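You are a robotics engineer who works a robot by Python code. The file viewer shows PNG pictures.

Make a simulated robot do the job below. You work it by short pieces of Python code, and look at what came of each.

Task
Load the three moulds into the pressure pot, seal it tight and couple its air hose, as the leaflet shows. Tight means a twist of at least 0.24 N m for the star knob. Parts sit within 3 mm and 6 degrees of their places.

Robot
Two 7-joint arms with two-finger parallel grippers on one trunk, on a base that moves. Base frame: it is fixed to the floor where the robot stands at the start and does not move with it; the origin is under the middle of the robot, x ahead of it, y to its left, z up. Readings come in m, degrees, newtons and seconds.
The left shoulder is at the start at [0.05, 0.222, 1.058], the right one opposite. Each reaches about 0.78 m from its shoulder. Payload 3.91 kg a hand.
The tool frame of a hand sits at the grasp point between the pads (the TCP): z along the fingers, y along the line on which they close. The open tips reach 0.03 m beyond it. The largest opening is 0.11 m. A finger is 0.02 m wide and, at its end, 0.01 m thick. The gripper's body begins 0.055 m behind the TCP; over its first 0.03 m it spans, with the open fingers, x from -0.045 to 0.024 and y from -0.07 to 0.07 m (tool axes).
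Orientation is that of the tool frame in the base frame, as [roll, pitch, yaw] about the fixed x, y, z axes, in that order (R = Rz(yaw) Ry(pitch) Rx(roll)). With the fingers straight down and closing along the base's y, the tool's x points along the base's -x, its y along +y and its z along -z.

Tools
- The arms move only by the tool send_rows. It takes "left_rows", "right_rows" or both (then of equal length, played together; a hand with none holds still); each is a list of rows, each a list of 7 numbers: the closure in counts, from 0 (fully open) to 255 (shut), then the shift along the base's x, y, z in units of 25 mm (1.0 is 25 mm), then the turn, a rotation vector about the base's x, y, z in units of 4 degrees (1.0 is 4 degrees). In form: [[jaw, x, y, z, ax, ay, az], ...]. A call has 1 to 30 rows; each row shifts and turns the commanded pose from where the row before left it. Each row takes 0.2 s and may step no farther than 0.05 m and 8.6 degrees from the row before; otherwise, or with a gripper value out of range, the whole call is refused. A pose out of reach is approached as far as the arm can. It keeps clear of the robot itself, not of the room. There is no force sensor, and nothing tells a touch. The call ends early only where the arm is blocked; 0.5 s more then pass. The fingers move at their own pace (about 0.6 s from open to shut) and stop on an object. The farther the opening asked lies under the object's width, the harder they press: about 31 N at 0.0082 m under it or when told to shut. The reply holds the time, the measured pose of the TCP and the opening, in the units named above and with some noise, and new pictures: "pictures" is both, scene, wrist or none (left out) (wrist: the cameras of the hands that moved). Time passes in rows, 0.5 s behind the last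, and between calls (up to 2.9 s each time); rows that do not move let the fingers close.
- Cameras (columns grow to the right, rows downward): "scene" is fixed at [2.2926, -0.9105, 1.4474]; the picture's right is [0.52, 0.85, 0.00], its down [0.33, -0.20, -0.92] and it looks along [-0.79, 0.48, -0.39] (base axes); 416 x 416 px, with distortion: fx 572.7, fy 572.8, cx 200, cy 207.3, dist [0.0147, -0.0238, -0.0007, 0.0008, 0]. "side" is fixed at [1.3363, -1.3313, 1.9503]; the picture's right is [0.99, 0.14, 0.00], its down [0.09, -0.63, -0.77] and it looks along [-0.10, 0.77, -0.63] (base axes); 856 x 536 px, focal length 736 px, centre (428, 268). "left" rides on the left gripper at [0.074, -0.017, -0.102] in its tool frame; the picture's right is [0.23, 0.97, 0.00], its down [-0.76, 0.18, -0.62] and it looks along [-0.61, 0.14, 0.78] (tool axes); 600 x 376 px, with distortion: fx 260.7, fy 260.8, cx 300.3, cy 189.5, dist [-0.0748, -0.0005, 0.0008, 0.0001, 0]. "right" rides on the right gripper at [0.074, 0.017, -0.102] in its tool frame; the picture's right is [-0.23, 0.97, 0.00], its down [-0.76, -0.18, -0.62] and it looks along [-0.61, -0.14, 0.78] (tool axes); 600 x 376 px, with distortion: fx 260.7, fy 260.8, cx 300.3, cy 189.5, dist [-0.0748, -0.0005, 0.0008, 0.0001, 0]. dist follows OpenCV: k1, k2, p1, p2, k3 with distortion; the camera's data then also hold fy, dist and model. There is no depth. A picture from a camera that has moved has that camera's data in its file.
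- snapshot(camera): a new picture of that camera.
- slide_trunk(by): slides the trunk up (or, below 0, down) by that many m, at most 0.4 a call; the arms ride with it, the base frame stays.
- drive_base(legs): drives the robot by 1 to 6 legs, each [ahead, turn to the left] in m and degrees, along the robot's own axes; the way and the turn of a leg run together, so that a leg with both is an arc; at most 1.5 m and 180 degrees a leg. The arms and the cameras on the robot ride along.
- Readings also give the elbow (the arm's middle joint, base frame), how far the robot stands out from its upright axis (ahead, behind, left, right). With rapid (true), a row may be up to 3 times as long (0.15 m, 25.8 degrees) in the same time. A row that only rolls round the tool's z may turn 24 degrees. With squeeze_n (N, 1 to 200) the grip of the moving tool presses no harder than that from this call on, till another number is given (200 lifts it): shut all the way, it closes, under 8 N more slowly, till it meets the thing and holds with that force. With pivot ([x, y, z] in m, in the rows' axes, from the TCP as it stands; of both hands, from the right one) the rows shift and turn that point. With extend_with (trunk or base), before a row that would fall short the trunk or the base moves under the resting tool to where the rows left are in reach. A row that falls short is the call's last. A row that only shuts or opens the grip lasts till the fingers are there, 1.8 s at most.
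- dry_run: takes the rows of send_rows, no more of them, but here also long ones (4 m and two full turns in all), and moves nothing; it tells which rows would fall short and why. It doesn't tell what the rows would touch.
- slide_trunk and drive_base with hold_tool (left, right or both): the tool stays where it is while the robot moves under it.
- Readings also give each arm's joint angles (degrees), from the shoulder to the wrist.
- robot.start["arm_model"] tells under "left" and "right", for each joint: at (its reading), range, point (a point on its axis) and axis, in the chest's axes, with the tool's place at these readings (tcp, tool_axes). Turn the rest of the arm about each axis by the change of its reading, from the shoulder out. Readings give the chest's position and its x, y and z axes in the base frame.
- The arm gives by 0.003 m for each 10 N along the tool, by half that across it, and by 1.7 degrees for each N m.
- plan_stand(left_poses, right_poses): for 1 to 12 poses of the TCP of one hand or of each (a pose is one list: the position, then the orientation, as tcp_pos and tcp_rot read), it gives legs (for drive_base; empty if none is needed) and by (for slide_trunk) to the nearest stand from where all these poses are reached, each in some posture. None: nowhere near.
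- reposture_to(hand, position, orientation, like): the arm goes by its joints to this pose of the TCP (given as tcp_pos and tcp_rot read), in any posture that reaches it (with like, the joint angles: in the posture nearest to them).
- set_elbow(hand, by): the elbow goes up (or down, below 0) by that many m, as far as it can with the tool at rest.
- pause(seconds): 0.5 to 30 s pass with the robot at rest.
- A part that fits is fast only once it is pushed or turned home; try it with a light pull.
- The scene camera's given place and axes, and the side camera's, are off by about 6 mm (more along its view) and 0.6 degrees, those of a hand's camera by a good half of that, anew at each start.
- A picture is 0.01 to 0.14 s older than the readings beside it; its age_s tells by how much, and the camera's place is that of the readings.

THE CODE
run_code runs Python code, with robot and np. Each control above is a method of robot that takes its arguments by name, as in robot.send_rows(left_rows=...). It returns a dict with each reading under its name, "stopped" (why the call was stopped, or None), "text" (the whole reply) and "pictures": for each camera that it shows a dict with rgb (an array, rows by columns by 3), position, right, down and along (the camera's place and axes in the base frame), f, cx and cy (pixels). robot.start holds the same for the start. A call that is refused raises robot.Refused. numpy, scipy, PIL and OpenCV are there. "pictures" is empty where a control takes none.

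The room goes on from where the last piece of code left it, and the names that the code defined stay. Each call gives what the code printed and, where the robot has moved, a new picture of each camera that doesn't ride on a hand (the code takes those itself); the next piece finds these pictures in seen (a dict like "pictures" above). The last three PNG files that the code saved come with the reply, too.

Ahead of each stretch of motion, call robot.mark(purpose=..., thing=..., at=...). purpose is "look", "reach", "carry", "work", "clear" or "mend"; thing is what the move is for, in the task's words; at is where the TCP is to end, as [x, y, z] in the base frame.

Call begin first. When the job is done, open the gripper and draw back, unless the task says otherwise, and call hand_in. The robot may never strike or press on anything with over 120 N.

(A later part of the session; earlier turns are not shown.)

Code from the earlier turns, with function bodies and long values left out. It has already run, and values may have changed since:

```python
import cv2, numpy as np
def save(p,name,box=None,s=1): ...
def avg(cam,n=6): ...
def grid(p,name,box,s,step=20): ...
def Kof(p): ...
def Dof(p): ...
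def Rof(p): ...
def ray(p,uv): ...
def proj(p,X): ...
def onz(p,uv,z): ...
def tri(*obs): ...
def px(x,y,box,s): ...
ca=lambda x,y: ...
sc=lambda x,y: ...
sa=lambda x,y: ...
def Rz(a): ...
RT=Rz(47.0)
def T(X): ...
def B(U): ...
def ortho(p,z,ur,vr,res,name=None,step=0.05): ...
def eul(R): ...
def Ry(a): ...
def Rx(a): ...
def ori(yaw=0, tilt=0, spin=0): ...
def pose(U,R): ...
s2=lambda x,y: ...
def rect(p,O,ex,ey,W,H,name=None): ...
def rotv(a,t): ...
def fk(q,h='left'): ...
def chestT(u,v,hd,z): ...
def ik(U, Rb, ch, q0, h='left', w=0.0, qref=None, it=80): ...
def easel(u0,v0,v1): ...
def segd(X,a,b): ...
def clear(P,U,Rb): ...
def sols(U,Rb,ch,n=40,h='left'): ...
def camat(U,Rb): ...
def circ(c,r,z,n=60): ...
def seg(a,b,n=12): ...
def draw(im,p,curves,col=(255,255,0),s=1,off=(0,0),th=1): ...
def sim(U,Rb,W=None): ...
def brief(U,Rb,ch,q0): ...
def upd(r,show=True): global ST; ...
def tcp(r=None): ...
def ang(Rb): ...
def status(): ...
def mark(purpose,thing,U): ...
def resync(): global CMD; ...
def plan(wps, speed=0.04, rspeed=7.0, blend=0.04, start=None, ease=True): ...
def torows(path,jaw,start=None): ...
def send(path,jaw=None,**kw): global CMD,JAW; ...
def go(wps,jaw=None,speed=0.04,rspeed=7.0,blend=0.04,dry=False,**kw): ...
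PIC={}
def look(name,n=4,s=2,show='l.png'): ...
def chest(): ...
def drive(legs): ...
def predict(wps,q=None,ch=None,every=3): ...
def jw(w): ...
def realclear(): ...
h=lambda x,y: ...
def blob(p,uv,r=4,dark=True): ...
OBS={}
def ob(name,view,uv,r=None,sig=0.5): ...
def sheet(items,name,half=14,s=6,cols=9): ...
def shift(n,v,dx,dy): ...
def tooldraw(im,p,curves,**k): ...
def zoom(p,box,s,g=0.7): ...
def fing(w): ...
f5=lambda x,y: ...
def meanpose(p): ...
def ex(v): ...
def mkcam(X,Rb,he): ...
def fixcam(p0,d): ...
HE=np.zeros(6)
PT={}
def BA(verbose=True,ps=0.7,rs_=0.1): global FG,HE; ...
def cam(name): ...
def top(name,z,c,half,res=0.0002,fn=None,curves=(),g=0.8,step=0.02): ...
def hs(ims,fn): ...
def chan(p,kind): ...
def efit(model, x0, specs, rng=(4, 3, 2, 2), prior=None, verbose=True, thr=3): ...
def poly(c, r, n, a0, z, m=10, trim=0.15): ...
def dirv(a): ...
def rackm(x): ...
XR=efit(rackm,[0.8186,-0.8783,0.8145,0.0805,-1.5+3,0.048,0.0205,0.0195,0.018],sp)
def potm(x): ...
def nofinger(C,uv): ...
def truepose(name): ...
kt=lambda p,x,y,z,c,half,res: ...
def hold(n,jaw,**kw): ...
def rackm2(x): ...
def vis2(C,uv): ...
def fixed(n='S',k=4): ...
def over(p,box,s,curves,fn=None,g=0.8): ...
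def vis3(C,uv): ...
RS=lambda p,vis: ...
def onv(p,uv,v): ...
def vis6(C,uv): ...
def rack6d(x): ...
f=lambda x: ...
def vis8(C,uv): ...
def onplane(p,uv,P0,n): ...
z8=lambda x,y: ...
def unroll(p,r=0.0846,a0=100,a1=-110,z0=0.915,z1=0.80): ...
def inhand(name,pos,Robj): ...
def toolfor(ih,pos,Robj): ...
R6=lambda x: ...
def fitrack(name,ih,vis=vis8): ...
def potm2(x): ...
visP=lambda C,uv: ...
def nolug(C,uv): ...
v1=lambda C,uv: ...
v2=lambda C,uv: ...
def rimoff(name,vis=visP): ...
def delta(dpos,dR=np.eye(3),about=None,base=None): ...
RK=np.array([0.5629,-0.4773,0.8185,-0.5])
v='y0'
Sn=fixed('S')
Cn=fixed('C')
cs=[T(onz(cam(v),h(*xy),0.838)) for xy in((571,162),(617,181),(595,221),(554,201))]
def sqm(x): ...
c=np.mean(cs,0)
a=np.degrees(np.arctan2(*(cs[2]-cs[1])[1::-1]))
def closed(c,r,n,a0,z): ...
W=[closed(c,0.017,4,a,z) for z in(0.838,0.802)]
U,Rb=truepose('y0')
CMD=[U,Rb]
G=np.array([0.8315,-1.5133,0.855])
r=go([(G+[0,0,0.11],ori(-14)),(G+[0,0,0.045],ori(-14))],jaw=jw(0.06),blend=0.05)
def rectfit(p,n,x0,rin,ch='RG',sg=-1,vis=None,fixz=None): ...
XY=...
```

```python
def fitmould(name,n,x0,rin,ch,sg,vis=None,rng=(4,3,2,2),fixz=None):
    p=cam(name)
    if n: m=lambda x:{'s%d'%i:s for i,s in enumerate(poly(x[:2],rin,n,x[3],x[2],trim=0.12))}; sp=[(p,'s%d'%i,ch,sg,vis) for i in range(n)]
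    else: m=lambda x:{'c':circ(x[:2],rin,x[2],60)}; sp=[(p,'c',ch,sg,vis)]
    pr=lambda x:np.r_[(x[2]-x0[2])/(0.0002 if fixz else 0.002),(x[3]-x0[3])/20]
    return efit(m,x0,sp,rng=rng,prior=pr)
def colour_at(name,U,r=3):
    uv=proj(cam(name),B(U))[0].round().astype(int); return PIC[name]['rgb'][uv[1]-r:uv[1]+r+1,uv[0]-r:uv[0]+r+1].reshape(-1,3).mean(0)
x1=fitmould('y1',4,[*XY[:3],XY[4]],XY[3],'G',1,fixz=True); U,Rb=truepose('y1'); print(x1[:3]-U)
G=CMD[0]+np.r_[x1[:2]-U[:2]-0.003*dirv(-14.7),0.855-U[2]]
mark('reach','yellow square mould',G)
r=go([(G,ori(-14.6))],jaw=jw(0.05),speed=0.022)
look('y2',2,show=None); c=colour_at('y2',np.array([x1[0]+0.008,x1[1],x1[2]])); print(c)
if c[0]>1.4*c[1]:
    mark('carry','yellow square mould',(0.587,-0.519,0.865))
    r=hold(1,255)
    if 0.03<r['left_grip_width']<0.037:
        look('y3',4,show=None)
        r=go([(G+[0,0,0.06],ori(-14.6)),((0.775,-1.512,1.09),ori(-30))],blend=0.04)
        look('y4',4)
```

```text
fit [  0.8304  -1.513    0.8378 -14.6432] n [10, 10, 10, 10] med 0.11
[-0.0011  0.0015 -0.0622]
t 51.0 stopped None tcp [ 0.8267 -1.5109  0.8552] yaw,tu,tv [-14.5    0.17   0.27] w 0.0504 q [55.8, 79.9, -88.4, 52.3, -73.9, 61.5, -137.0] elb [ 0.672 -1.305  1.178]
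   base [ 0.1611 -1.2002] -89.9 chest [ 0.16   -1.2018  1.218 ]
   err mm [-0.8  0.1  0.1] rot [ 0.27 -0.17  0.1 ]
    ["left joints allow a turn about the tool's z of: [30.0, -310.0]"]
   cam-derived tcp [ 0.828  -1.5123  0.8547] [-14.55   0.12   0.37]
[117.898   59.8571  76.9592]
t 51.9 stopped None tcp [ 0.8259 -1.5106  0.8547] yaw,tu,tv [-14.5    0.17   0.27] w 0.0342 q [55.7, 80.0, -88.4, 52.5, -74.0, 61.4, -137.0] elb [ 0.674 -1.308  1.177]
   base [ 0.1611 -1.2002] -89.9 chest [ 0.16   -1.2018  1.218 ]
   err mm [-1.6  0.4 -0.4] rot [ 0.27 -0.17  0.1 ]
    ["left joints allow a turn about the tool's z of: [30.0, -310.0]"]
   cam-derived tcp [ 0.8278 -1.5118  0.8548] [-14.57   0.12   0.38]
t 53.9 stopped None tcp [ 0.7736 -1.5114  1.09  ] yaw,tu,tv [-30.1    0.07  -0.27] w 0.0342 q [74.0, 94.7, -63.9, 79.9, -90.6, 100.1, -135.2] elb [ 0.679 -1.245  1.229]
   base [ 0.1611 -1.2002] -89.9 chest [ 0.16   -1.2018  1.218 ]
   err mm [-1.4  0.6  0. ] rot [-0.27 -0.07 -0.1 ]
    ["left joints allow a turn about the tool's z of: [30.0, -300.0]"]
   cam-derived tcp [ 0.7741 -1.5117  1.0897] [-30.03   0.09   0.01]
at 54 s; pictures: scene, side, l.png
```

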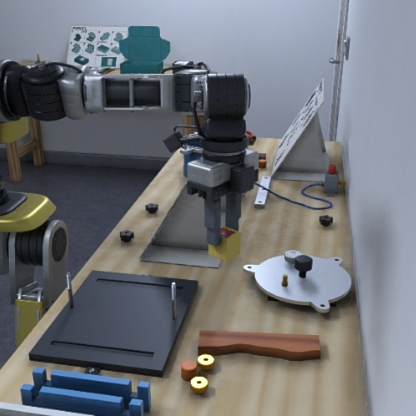

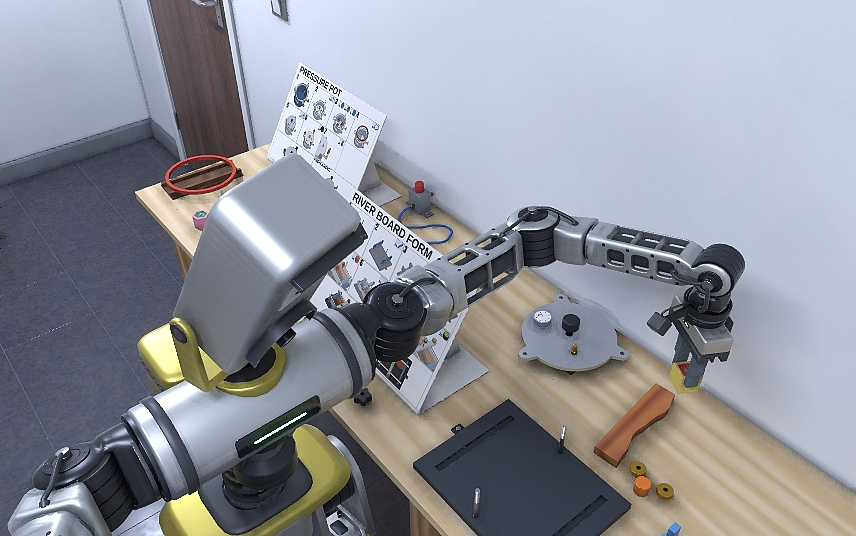

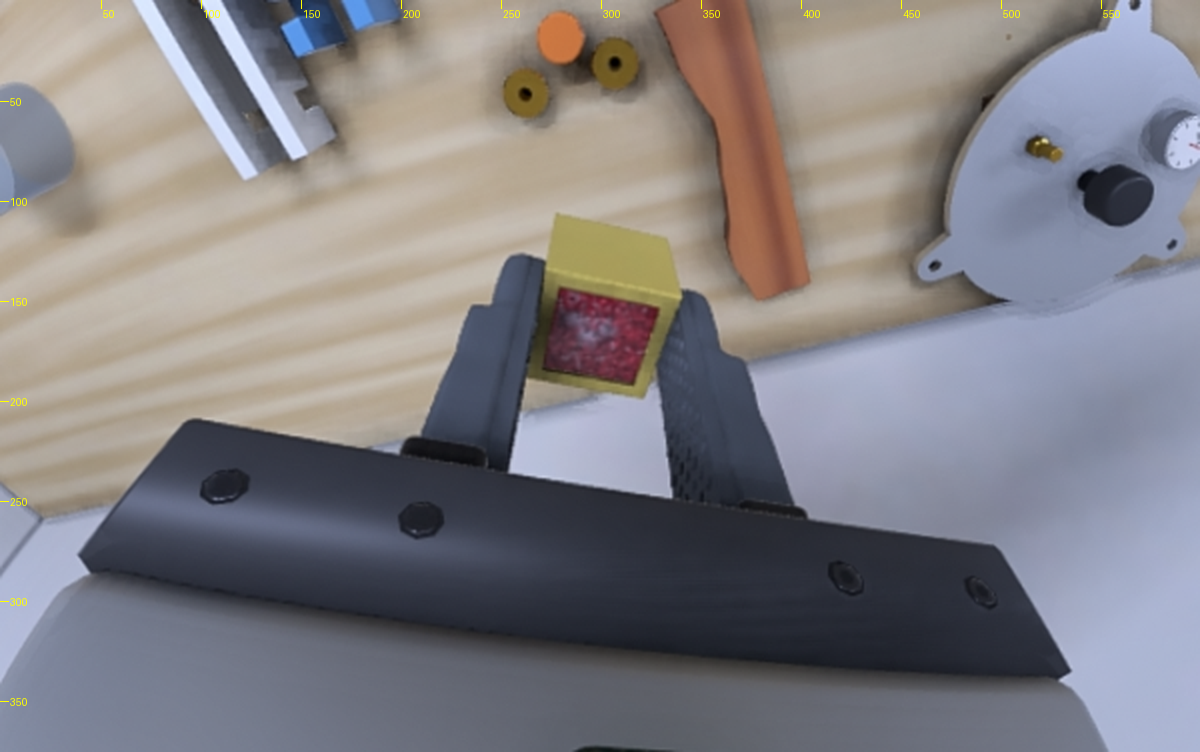

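```python
U,Rb=truepose('y4'); x4=fitmould('y4',4,[U[0]+0.003*np.cos(np.radians(-30)),U[1]+0.003*np.sin(np.radians(-30)),U[2]-0.0171,-30],XY[3],'G',1,fixz=True)
IH=inhand('y4',x4[:3],Rz(x4[3])); print(IH[0]*1000, x4[3]-ang(Rb)[0])
def pocket(k,rk=None):
    rk=RK if rk is None else rk; return rk[:2]+XR[5]*dirv(rk[3]+{'hex':60,'sq':-60,'rd':180}[k])
def level(ih,pos,yawobj):
    # tool pose with fingers straight down that puts the held thing's reference point at pos with the given yaw
    U,Rb=toolfor(ih,pos,Rz(yawobj)); R=ori(ang(Rb)[0]); return np.array(pos)-RT.T@R@ih[0],R
P=pocket('sq'); tg=level(IH,(*P,0.94),RK[3]-90); print(tg[0],ang(tg[1]))
mark('carry','yellow square mould',(tg[0][0],tg[0][1],0.865))
drive([[-1.02,0]])
r=go([((0.63,-0.505,1.06),ori(-60)),((tg[0][0],tg[0][1],1.02),ori(-85)),tg],blend=0.04)
if r: look('y5',5)
```

```text
fit [  0.776   -1.5132   1.0746 -29.755 ] n [10, 10, 10, 10] med 0.13
[-2.6689 -0.3948 15.2381] 0.3073434239582049
[ 0.5869 -0.5163  0.9552] (np.float64(-90.80734342395822), np.float64(-0.0), np.float64(-0.0))
t 59.0 stopped None tcp [ 0.7588 -0.4805  1.0888] yaw,tu,tv [-28.5    0.08  -0.27] w 0.0342 q [74.0, 94.7, -63.9, 79.9, -90.5, 100.0, -135.2] elb [ 0.659 -0.213  1.23 ]
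   base [ 0.1358 -0.1845] -87.7 chest [ 0.1372 -0.1871  1.2183]
t 61.8 stopped None tcp [ 0.588  -0.5159  0.9568] yaw,tu,tv [-90.8   0.2  -0.2] w 0.0342 q [59.2, 88.6, -72.7, 108.9, -95.4, 77.4, -162.1] elb [ 0.656 -0.244  1.208]
   base [ 0.1358 -0.1847] -87.7 chest [ 0.1372 -0.1878  1.2183]
   err mm [1.1 0.4 1.6] rot [-0.2  -0.2   0.01]
    ["left joints allow a turn about the tool's z of: [10.0, -330.0]"]
   cam-derived tcp [ 0.5886 -0.5164  0.9549] [-90.74   0.4   -0.14]
at 62 s; pictures: scene, side, l.png
```

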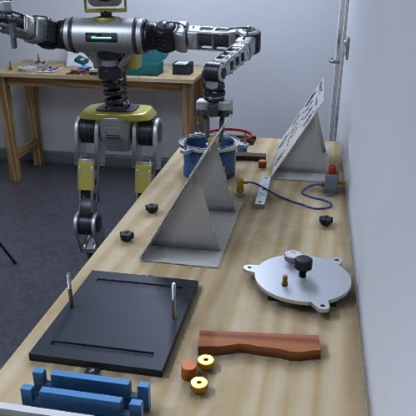

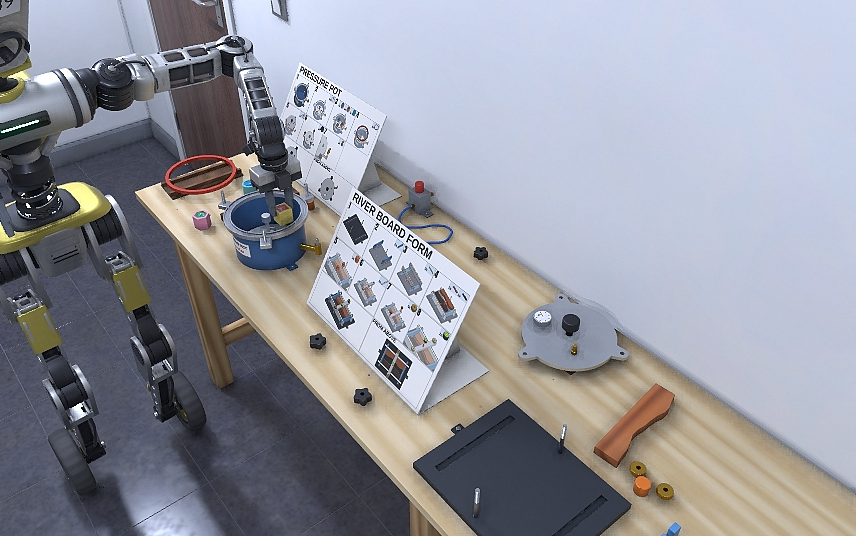

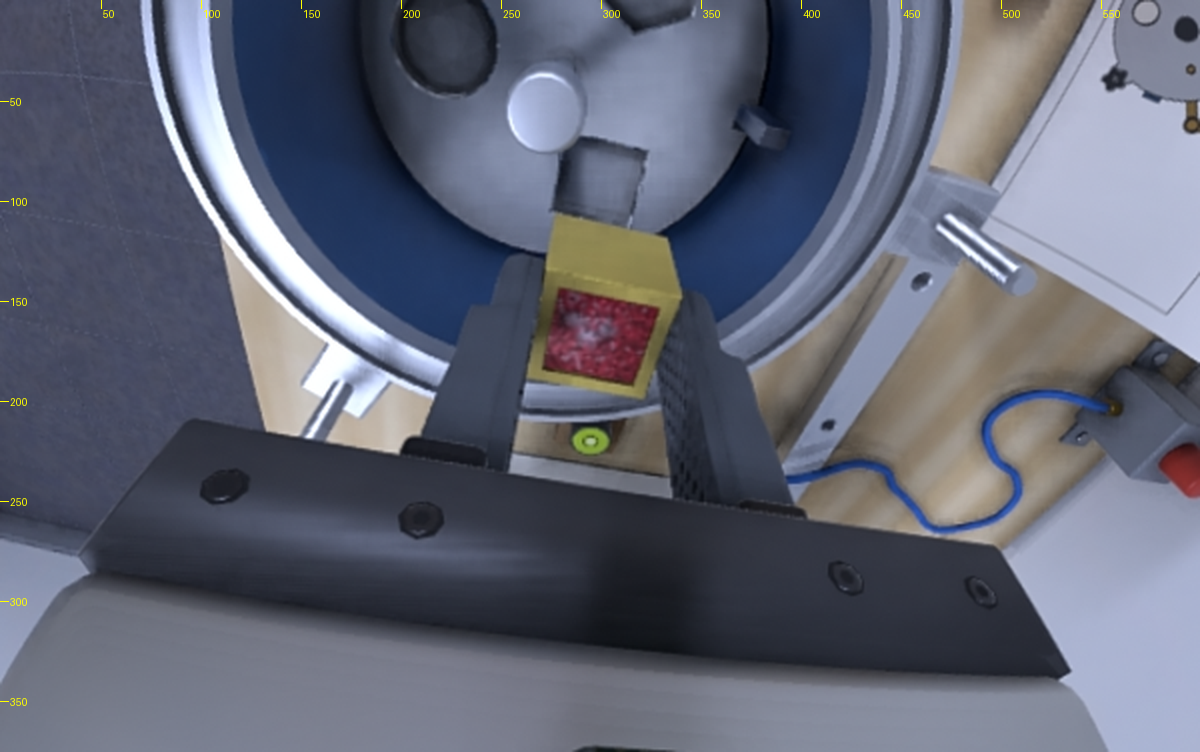

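```python
def efix(model,x0,free,specs,**k):
    x0=np.array(x0,float); free=list(free)
    def full(y): x=x0.copy(); x[free]=y; return x
    return full(efit(lambda y:model(full(y)),x0[free],specs,**k))
def mould(n):
    def m(x): # cx,cy,z,yaw,rin,rout,h
        if n:
            d={'i%d'%i:s for i,s in enumerate(poly(x[:2],x[4],n,x[3],x[2],trim=0.12))}
            d.update({'o%d'%i:s for i,s in enumerate(poly(x[:2],x[5],n,x[3],x[2],trim=0.12))}); d.update({'b%d'%i:s for i,s in enumerate(poly(x[:2],x[5],n,x[3],x[2]-x[6],trim=0.12))})
        else: d={'i0':circ(x[:2],x[4],x[2]),'o0':circ(x[:2],x[5],x[2]),'b0':circ(x[:2],x[5],x[2]-x[6])}
        return d
    return m
YM=[0.0133,0.0172,0.0357]
U,Rb=truepose('y3'); p=cam('y3'); x3=efix(mould(4),[0.8304,-1.513,0.8378,-14.6,*YM],(0,1,3,4),[(p,'i%d'%i,'G',1) for i in range(4)])
IH=inhand('y3',x3[:3],Rz(x3[3])); print(IH[0]*1000)
def heldfit(name,n,ih,dims,ch,sg,bot=None):
    U,Rb=truepose(name); Rt=RT.T@Rb; p=cam(name); Ro=Rt@ih[1]; x0=[*(U+Rt@ih[0]),np.degrees(np.arctan2(Ro[1,0],Ro[0,0])),*dims]
    x=efix(mould(n),x0,(0,1,3) if n else (0,1),[(p,'i%d'%i,ch,sg) for i in range(max(n,1))]); return x
YM[0]=x3[4]; x5=heldfit('y5',4,IH,YM,'G',1)
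p=cam('y5')
def yb(I): return (I[...,0]+I[...,1])/2-I[...,2]
xb=efix(mould(4),x5,(1,),[(p,'b2',yb,-1)]); print('bottom edge shift mm',(xb-x5)[1]*1000)
def vis5(C,uv): return ~((uv[:,0]>245)&(uv[:,0]<360)&(uv[:,1]>104))&~(np.hypot(uv[:,0]-274,uv[:,1]-54)<25)&~((uv[:,0]>360)&(abs(uv[:,1]-62)<14))
RSP=lambda p,vis:[(p,'o','gray',-1,vis)]+[(p,k,'gray',0,vis) for k in['r']+['h%d'%i for i in range(6)]+['s%d'%i for i in range(4)]]
xr=efix(rackm2,RK,(0,1,3),RSP(p,vis5)); print('mould-pocket',(x5[:2]-pocket('sq',xr))*1000,x5[3]+90-xr[3], 'rim',rimoff('y5')*1000)
over(p,(170,0,410,210),5,list(rackm2(xr).values())+list(mould(4)(x5).values()),'a.png',g=0.6);
```

```text
fit [  0.8306  -1.512  -14.4359   0.0134] n [10, 10, 10, 10] med 0.13
[-3.8541  0.0377 16.9315]
fit [  0.5882  -0.5201 -90.9121] n [10, 10, 10, 10] med 0.13
fit [-0.5191] n [10] med 0.06
bottom edge shift mm 0.9746855477934524
fit [ 0.5633 -0.4751 -1.1308] n [41, 28, 1, 0, 0, 0, 6, 10, 8, 8, 8, 0] med 0.31
mould-pocket [ 1.7913 -3.1661] 0.21864420473578972 rim [ 0.7042  2.0469 -0.031 ]
at 62 s; pictures: a.png
```

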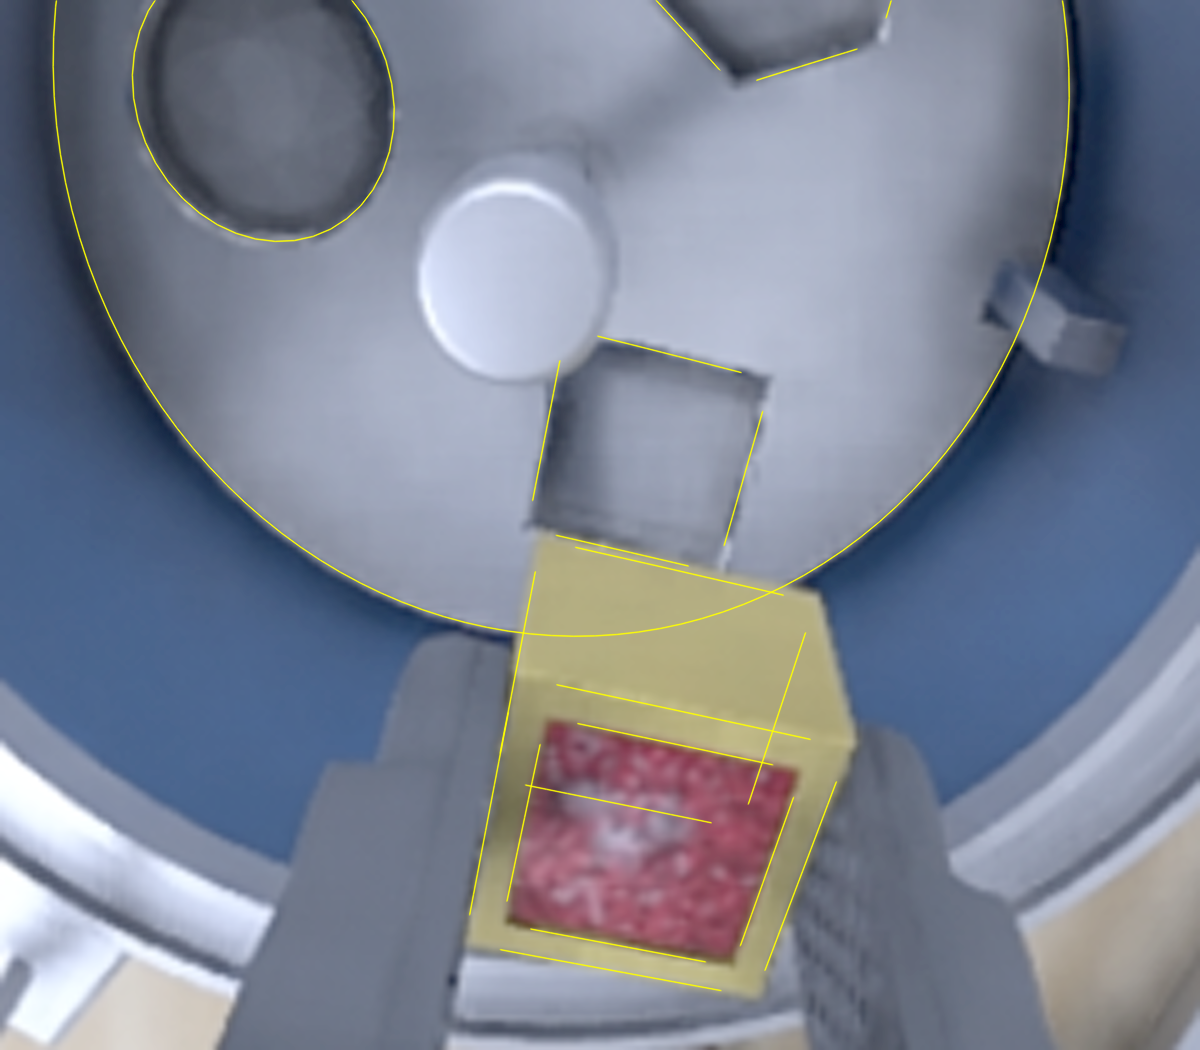

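```python
U,Rb=truepose('y5'); print(U-CMD[0])
w=delta((-0.0015,0.0024,0.8755-0.9555),Rz(0.1))
r=go([(w[0]+[0,0,0.04],w[1]),w],speed=0.025)
if r:
    look('y6',6,show=None); p=cam('y6'); YM=[0.0134,0.0175,0.036]; x6=heldfit('y6',4,IH,YM,'G',1)
    def vis6b(C,uv): return ~((uv[:,0]>235)&(uv[:,0]<365)&(uv[:,1]>112))&~(np.hypot(uv[:,0]-245,uv[:,1]-100)<48)&~((uv[:,0]>380)&(abs(uv[:,1]-80)<25))
    xr=efix(rackm2,RK,(0,1,3),RSP(p,vis6b)); print('mould-pocket',(x6[:2]-pocket('sq',xr))*1000,x6[3]+90-xr[3])
    hs([over(p,(150,0,450,230),3,list(rackm2(xr).values()),g=0.6),over(p,(255,80,355,172),7.5,[closed(pocket('sq',xr),0.0182,4,xr[3],0.8185)],g=0.6)],'a.png')
```

```text
[0.0014 0.0001 0.0006]
t 63.2 stopped None tcp [ 0.5857 -0.5154  0.8753] yaw,tu,tv [-90.7   0.2  -0.2] w 0.0342 q [51.3, 83.4, -77.9, 103.4, -101.2, 65.5, -160.8] elb [ 0.654 -0.265  1.187]
   base [ 0.1358 -0.1847] -87.7 chest [ 0.1372 -0.1878  1.2183]
   err mm [ 0.3 -1.6  0.1] rot [-0.2  -0.2   0.01]
    ["left joints allow a turn about the tool's z of: [10.0, -330.0]"]
   cam-derived tcp [ 0.5874 -0.5153  0.8735] [-90.63   0.28  -0.1 ]
fit [  0.5864  -0.5192 -90.2546] n [10, 10, 10, 8] med 0.24
fit [ 0.5635 -0.4753 -0.7961] n [42, 27, 3, 0, 0, 0, 9, 9, 0, 8, 0, 0] med 0.37
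mould-pocket [-0.3574 -2.1757] 0.54146627151867
at 63 s; pictures: scene, side, a.png
```

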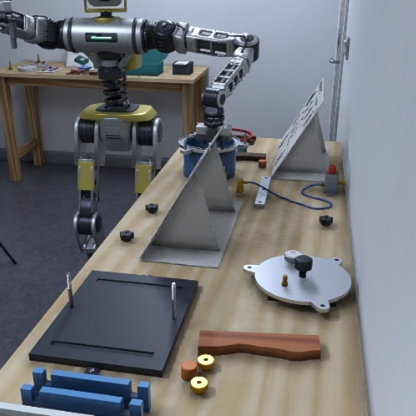

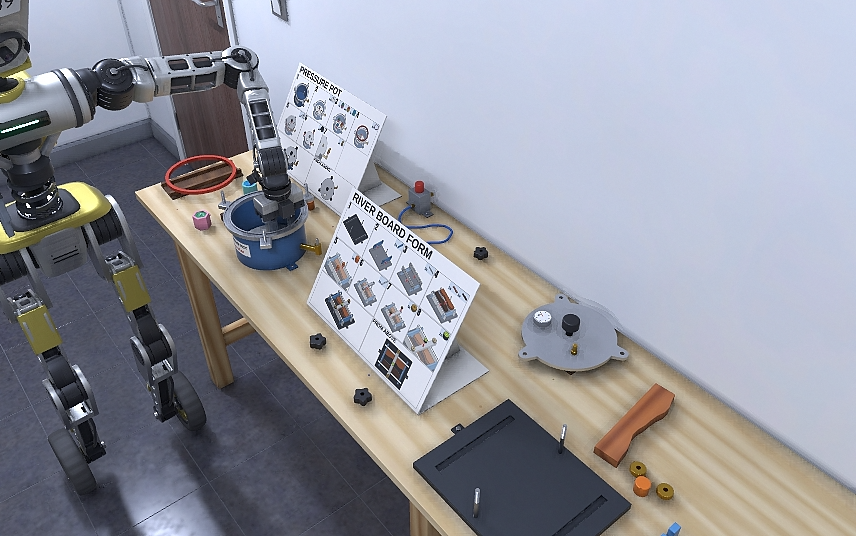

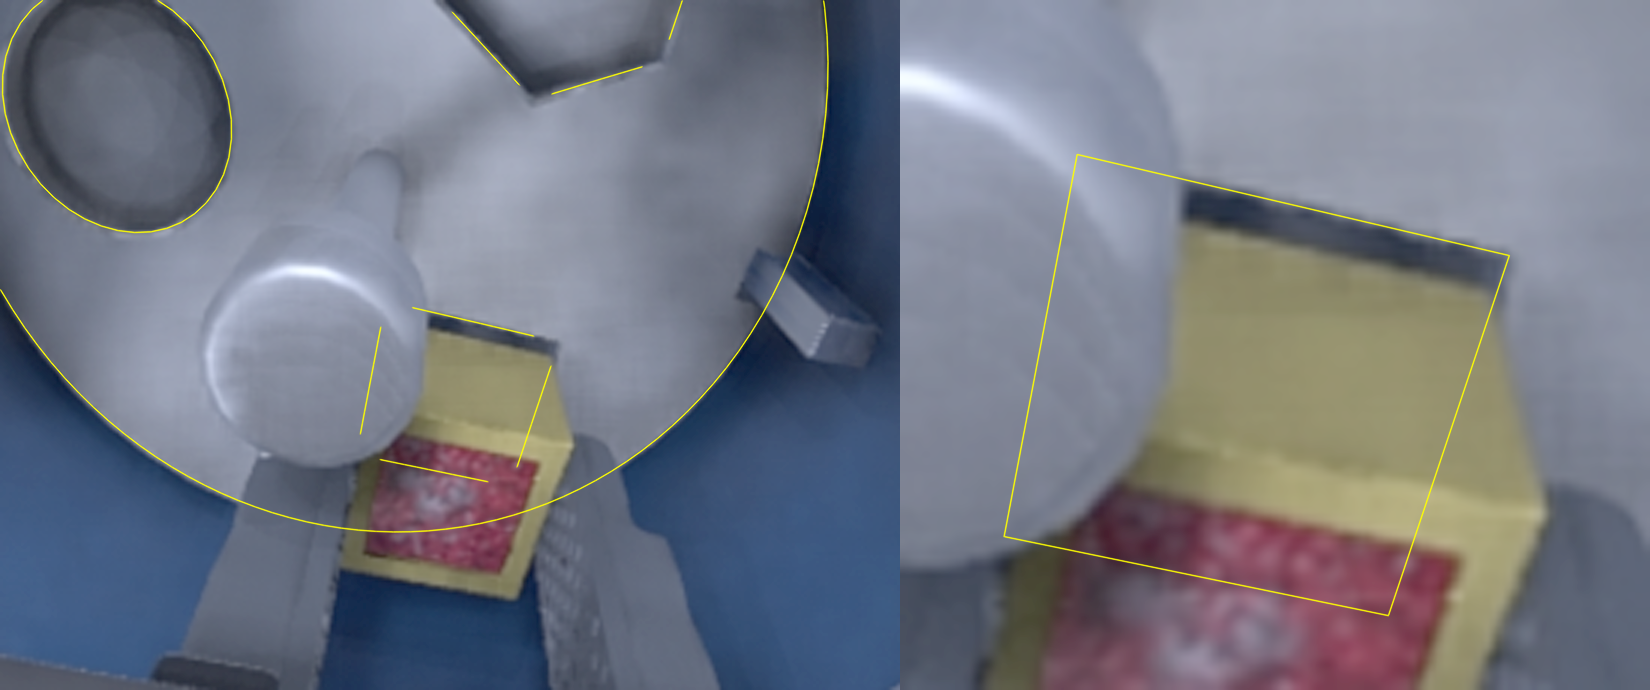

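```python
w=delta((0.0001,0.0015,-0.0015)); w2=(w[0]+[0,0,-0.0095],w[1])
r=go([w,w2],speed=0.004,blend=0.001)
if r:
    look('y7',6,show=None); p=cam('y7'); x7=heldfit('y7',4,IH,YM,'G',1)
    xr=efix(rackm2,RK,(0,1,2,3),RSP(p,vis6b)); print('mould-pocket',(x7[:2]-pocket('sq',xr))*1000,x7[3]+90-xr[3],'top over plate',x7[2]-xr[2])
    hs([over(p,(150,0,450,230),3,list(rackm2(xr).values()),g=0.6),over(p,(255,80,355,172),7.5,[closed(pocket('sq',xr),0.0182,4,xr[3],xr[2])],g=0.6)],'a.png')
```

```text
t 64.5 stopped None tcp [ 0.5862 -0.5129  0.865 ] yaw,tu,tv [-90.8   0.2  -0.2] w 0.0342 q [50.3, 82.9, -78.5, 102.8, -101.9, 64.0, -160.6] elb [ 0.655 -0.266  1.185]
   base [ 0.1358 -0.1847] -87.7 chest [ 0.1371 -0.1877  1.2183]
   err mm [ 0.7 -0.6  0.8] rot [-0.2  -0.2  -0.09]
    ["left joints allow a turn about the tool's z of: [10.0, -330.0]"]
   cam-derived tcp [ 0.5868 -0.5131  0.8644] [-90.68   0.35  -0.1 ]
fit [  0.5865  -0.5169 -90.2936] n [10, 10, 9, 5] med 0.13
fit [ 0.5634 -0.4747  0.8182 -0.7279] n [45, 29, 3, 0, 0, 0, 8, 10, 0, 0, 0, 0] med 0.37
mould-pocket [-0.2373 -0.5021] 0.43424178709077543 top over plate 0.029569110337364313
at 64 s; pictures: scene, side, a.png
```

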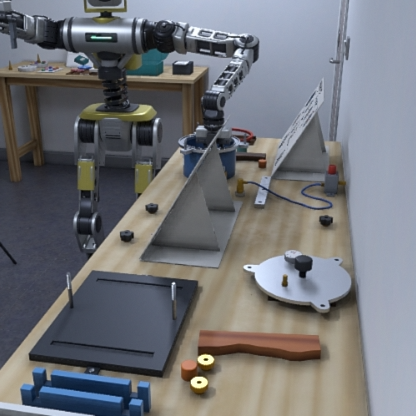

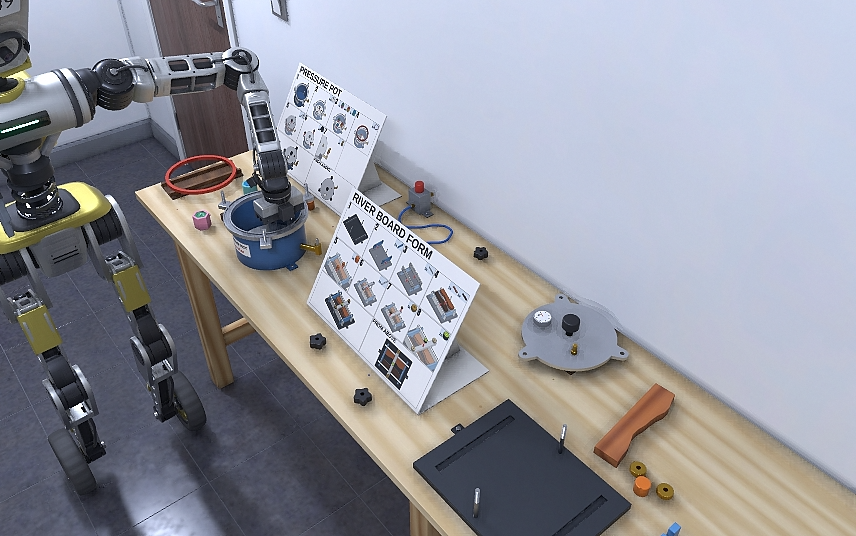

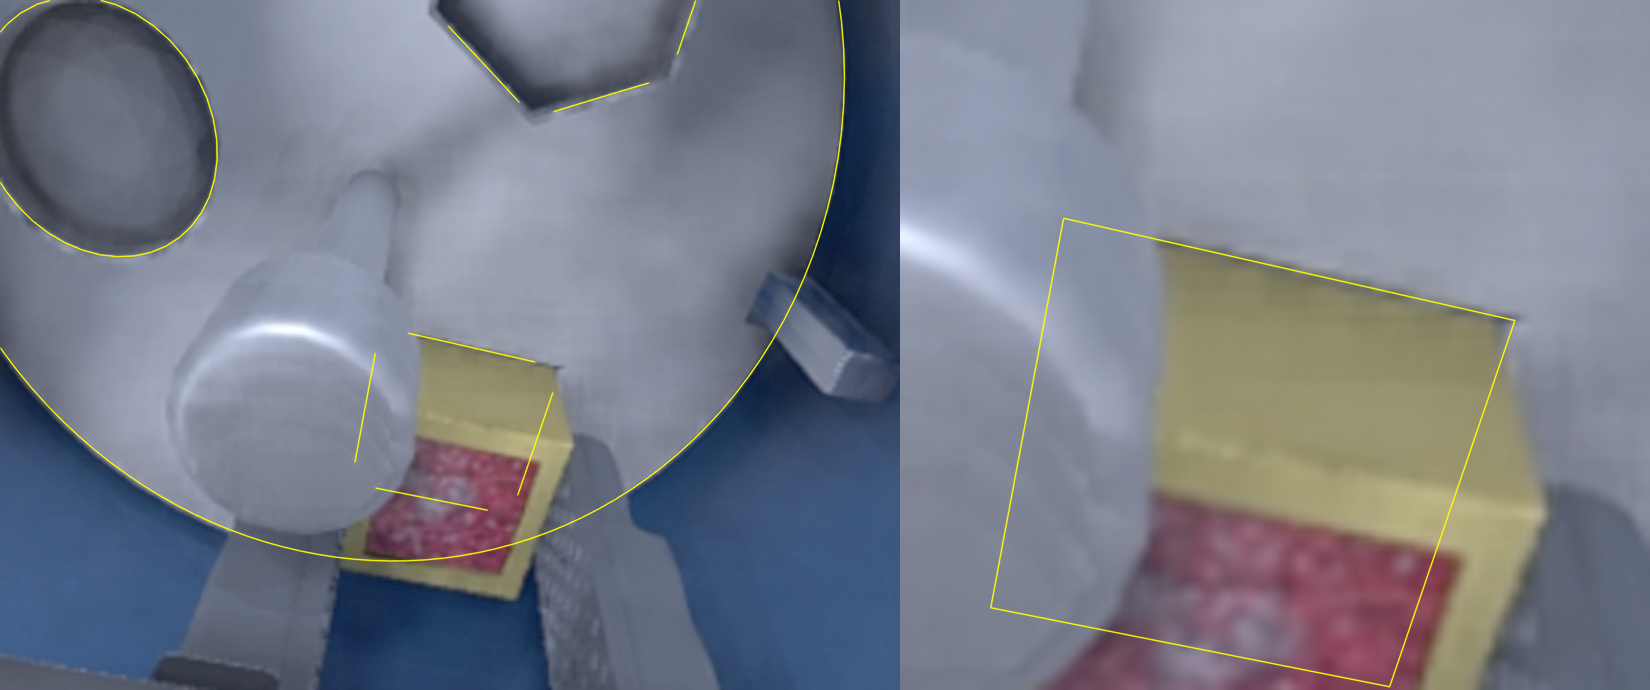

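```python
mark('clear','yellow square mould',(0.587,-0.513,0.95))
hold(1,jw(0.041)); look('y8',4,show=None); x8=heldfit('y8',4,IH,YM,'G',1); print('shift at release',(x8[:2]-truepose('y8')[0][:2]-x7[:2]+truepose('y7')[0][:2])*1000)
c=mkcam(np.zeros(3),np.eye(3),HE)
for xy in((420,438),(468,310),(492,305),(503,262),(402,440),(790,503),(746,362),(722,352),(706,300)):
    o,d=ray(c,h(*xy)); print(xy,((o+d*(0.0096-o[0])/d[0])*1000).round(1))
PK=tri((cam('start'),h(589,378)),(cam('pot1'),h(985,16)),(cam('S'),sa(286,660)))[0]; TL_=tri((cam('pot2'),h(917,209)),(cam('pot1'),h(1018,291)),(cam('rack6'),h(1056,207)),(cam('rack12'),h(1002,336)))[0]
print(T(PK),T(TL_))
PK=T(PK); TL_=T(TL_)
hs([top(n,0.838,PK,0.04,0.0002) for n in('start','pot1','pot2','rack12')],'a.png')
hs([top(n,0.838,TL_,0.04,0.0002) for n in('pot1','pot2','rack6','rack12')],'b.png')
```

```text
t 65.1 stopped None tcp [ 0.5863 -0.5128  0.8647] yaw,tu,tv [-90.8   0.2  -0.2] w 0.0412 q [50.3, 82.9, -78.5, 102.8, -101.9, 64.0, -160.6] elb [ 0.655 -0.266  1.185]
   base [ 0.1358 -0.1847] -87.7 chest [ 0.1371 -0.1877  1.2183]
   err mm [ 0.8 -0.4  0.5] rot [-0.2  -0.2  -0.09]
    ["left joints allow a turn about the tool's z of: [10.0, -330.0]"]
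   cam-derived tcp [ 0.5869 -0.513   0.8642] [-90.68   0.35  -0.07]
fit [  0.5864  -0.5169 -90.7801] n [10, 10, 9, 5] med 0.13
shift at release [-0.2572 -0.1374]
(420, 438) [  9.6 -31.8 -40.9]
(468, 310) [  9.6 -32.2  -1.7]
(492, 305) [  9.6 -27.6   2.2]
(503, 262) [  9.6 -28.5  23.6]
(402, 440) [  9.6 -34.3 -42. ]
(790, 503) [  9.6  32.1 -41.9]
(746, 362) [ 9.6 33.  -0. ]
(722, 352) [ 9.6 27.3  2.1]
(706, 300) [ 9.6 27.2 26.9]
[ 0.472  -0.2796  0.8365] [ 0.6391 -0.2277  0.8421]
at 65 s; pictures: scene, side, a.png, b.png
```

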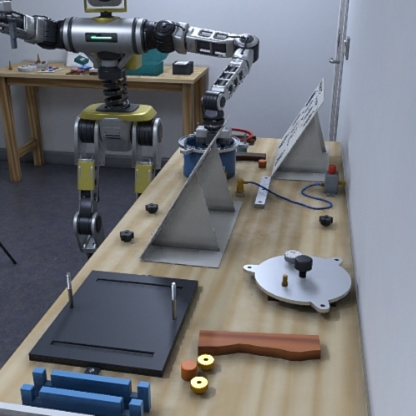

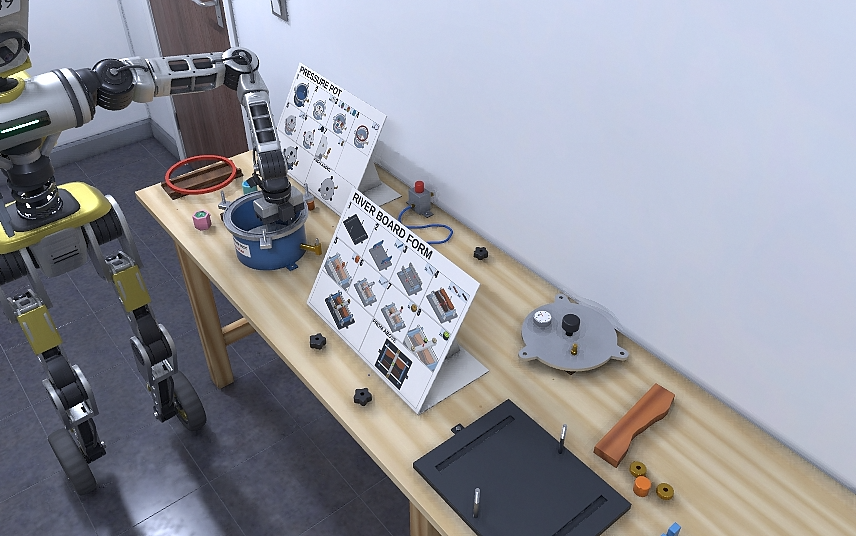

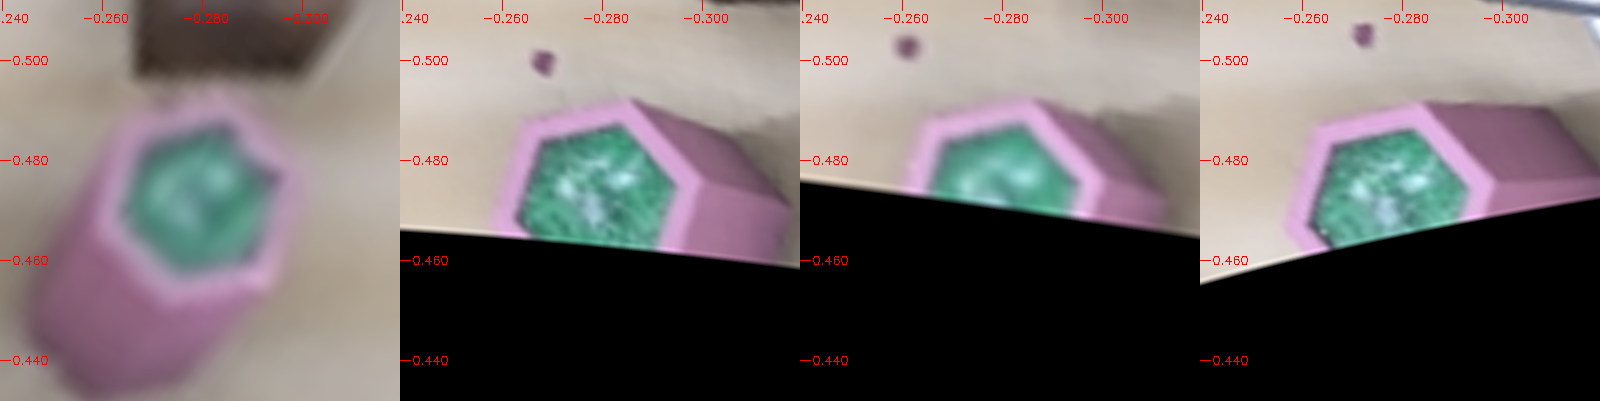

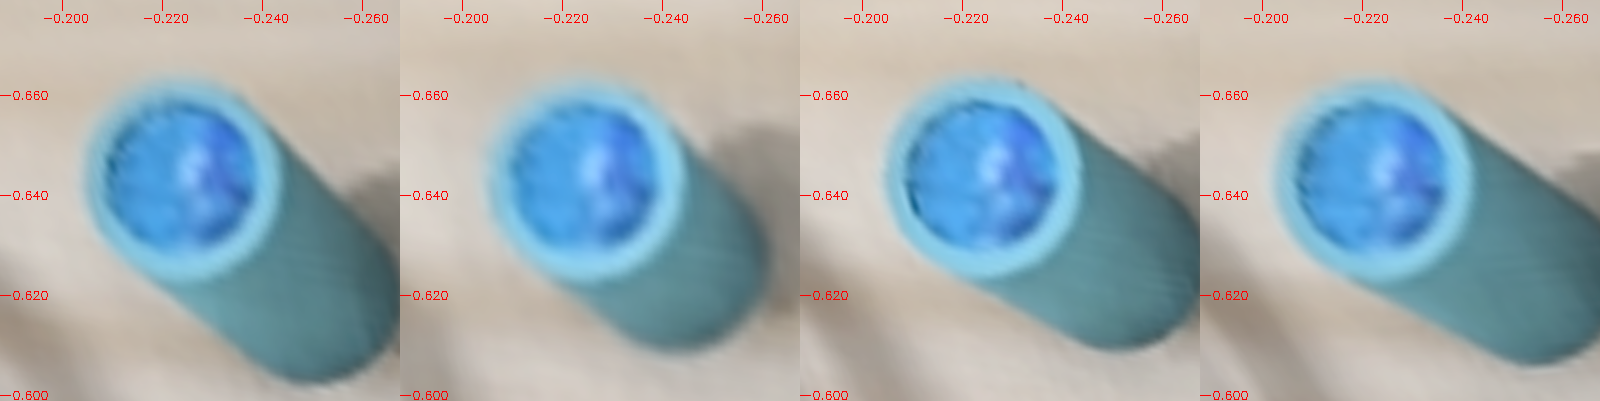

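```python
mark('clear','yellow square mould',(0.585,-0.513,0.97))
r=go([(CMD[0]+[0,0,0.10],CMD[1])],speed=0.035)
look('y9',3,show='a.png')
mark('reach','pink hexagonal mould',(0.472,-0.2785,0.855))
r=go([((0.56,-0.50,1.01),ori(-60)),((0.475,-0.48,1.01),ori(42))],jaw=jw(0.06),rspeed=8.4)
if r and not r['stopped']:
    drive([[-0.2,-1.5]]); look('p0',4)
```

```text
t 66.9 stopped None tcp [ 0.5848 -0.5123  0.964 ] yaw,tu,tv [-90.8   0.2  -0.2] w 0.0412 q [57.5, 89.6, -69.7, 110.7, -94.8, 78.6, -161.3] elb [ 0.658 -0.235  1.212]
   base [ 0.1358 -0.1847] -87.7 chest [ 0.1371 -0.1877  1.2183]
   err mm [-0.7  0.1 -0.2] rot [-0.2  -0.2  -0.09]
    ["left joints allow a turn about the tool's z of: [10.0, -330.0]"]
   cam-derived tcp [ 0.5845 -0.5131  0.9636] [-90.71   0.31  -0.04]
t 71.0 stopped None tcp [ 0.474  -0.4822  1.0098] yaw,tu,tv [41.9  -0.13  0.29] w 0.0598 q [58.0, 85.3, -62.0, 131.2, -94.3, 88.8, -4.9] elb [ 0.657 -0.258  1.208]
   base [ 0.1358 -0.1847] -87.7 chest [ 0.1355 -0.1873  1.2237]
   err mm [-1.  -2.2 -0.2] rot [ 0.29  0.13 -0.1 ]
    ["left joints allow a turn about the tool's z of: [160.0, -170.0]"]
t 72.9 stopped None tcp [ 0.4622 -0.2875  1.0099] yaw,tu,tv [40.4  -0.21  0.09] w 0.0598 q [57.9, 85.5, -62.0, 131.3, -94.3, 88.6, -5.1] elb [ 0.649 -0.069  1.208]
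   base [0.1321 0.0153] -89.5 chest [0.1315 0.0139 1.2217]
   cam-derived tcp [ 0.4636 -0.2896  1.0097] [40.32 -0.16  0.14]
at 73 s; pictures: scene, side, a.png, l.png
```

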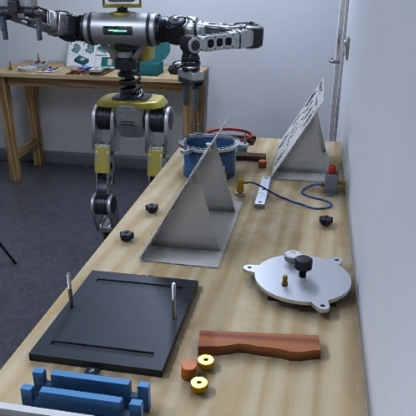

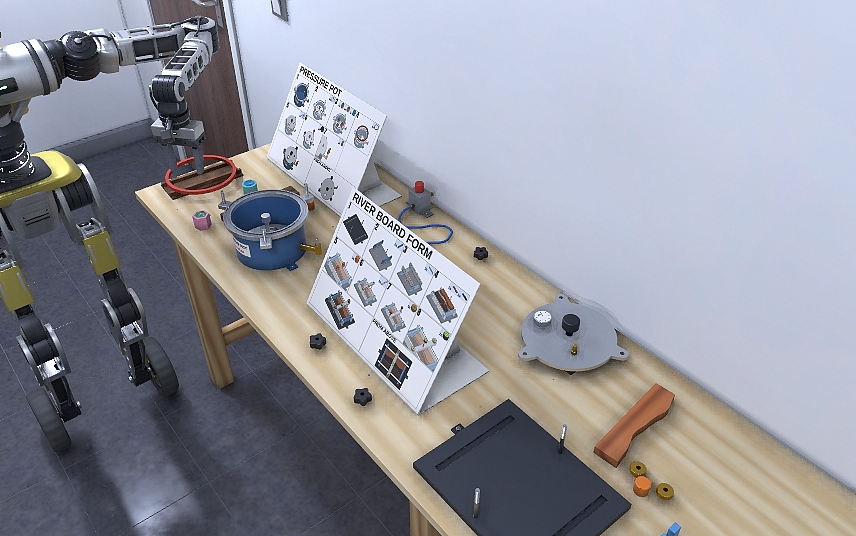

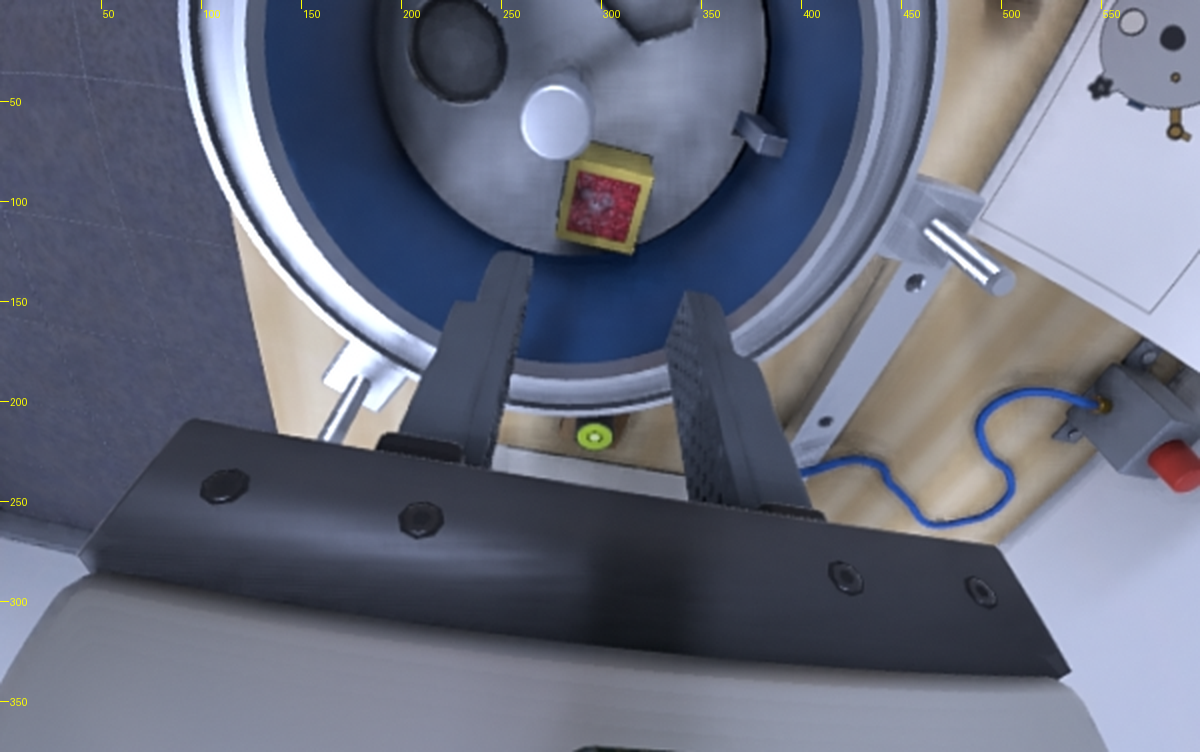

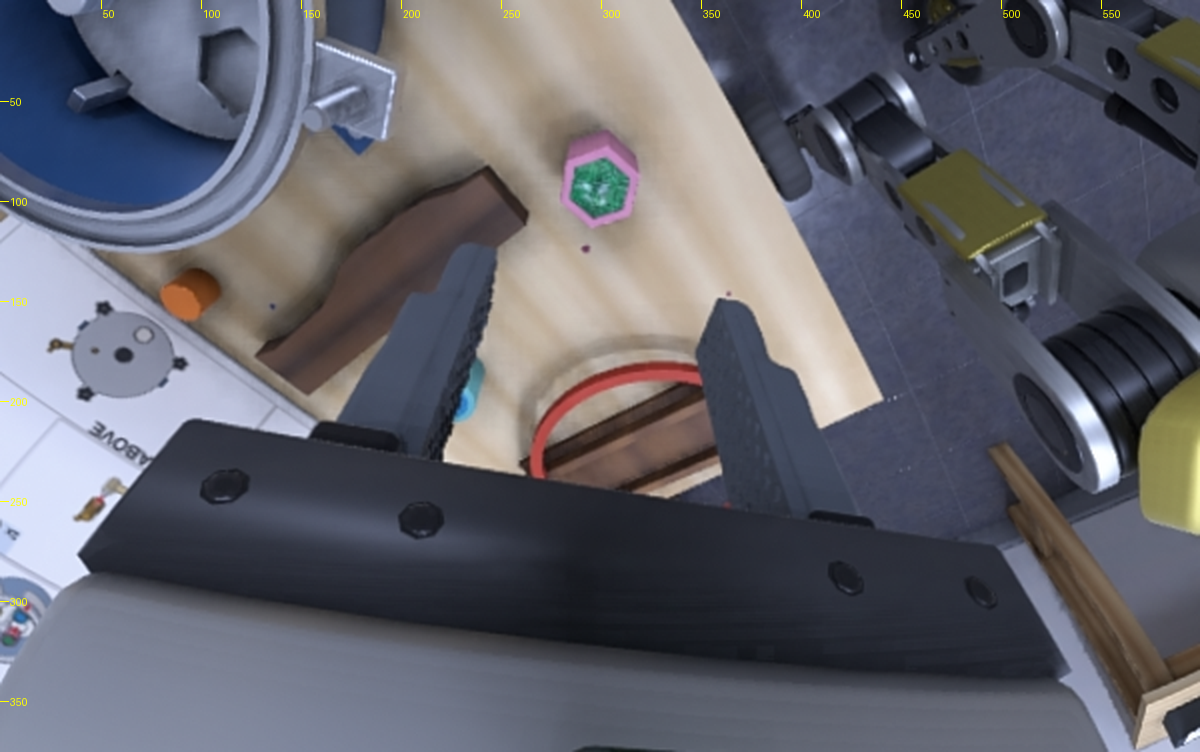

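```python
for v,l in dict(p0=[('s2',316,118,0),('lk',123,354,6),('orange',183,300,0),('sp2',585,249,3.5)],y5=[('s3',1020,281,0),('b3',921,281,6),('b2',828,424,5)],y9=[('s3',1000,283,0),('lk',1173,38,9),('b3',915,283,6),('b2',825,421,5)],
  rack12=[('s1',234,66,0),('s2',986,114,0),('sp2',1044,93,4),('lk',702,492,5),('lk2',952,523,5),('b3',517,431,5),('lBL',1047,453,0)],y4=[('n1',525,94,6),('n2',615,63,6),('h3',935,266,5),('h2',1172,244,4)]).items():
    for n,x,y,r_ in l: ob(n,v,h(x,y),r=r_ or None,sig=0.6)
sheet([(n,v,o[0]) for n in OBS for v,o in OBS[n].items() if v in('p0','y5','y9','rack12','y4')],'a.png')
BA(False); print({k:PT[k].round(4) for k in('s1','s2','s3','lk','b3','sp2')})
def gr(I): return I[...,1]-I[...,0]
XK=efix(mould(6),[0.472,-0.2785,0.838,12,0.0145,0.0187,0.036],(0,1,2,3,4),[(p,'i%d'%i,gr,-1) for p in(cam('p0'),cam('pot1'),cam('rack12'),fixed('S')) for i in range(6)],rng=(3,2,2))
over(cam('p0'),(260,55,340,125),10,[closed(XK,r_,6,XK[3],z) for r_,z in((XK[4],XK[2]),(0.0188,XK[2]),(0.0188,0.802))],'b.png')
print(truepose('p0')[0])
```

```text
he [-1.57  0.52  3.78  0.27 -0.01 -0.23] sd [0.55 0.25 0.98 0.06 0.09 0.05] fg [ 9.51  0.93 29.64] rms 0.47
{'s1': array([ 0.5059, -0.5808,  0.9434]), 's2': array([ 0.5053, -0.3742,  0.9447]), 's3': array([ 0.6836, -0.4769,  0.9447]), 'lk': array([ 0.7949, -0.3882,  0.8402]), 'b3': array([ 0.7633, -0.5304,  0.8127]), 'sp2': array([ 0.5092, -0.2432,  0.8004])}
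fit [ 0.4723 -0.2783  0.8372 12.0634  0.014 ] n [10, 10, 10, 10, 10, 10, 10, 10, 0, 0, 7, 10, 10, 10, 2, 0, 2, 10, 10, 10, 10, 10, 10, 10] med 0.13
[ 0.4628 -0.2888  1.0098]
at 73 s; pictures: a.png, b.png
```

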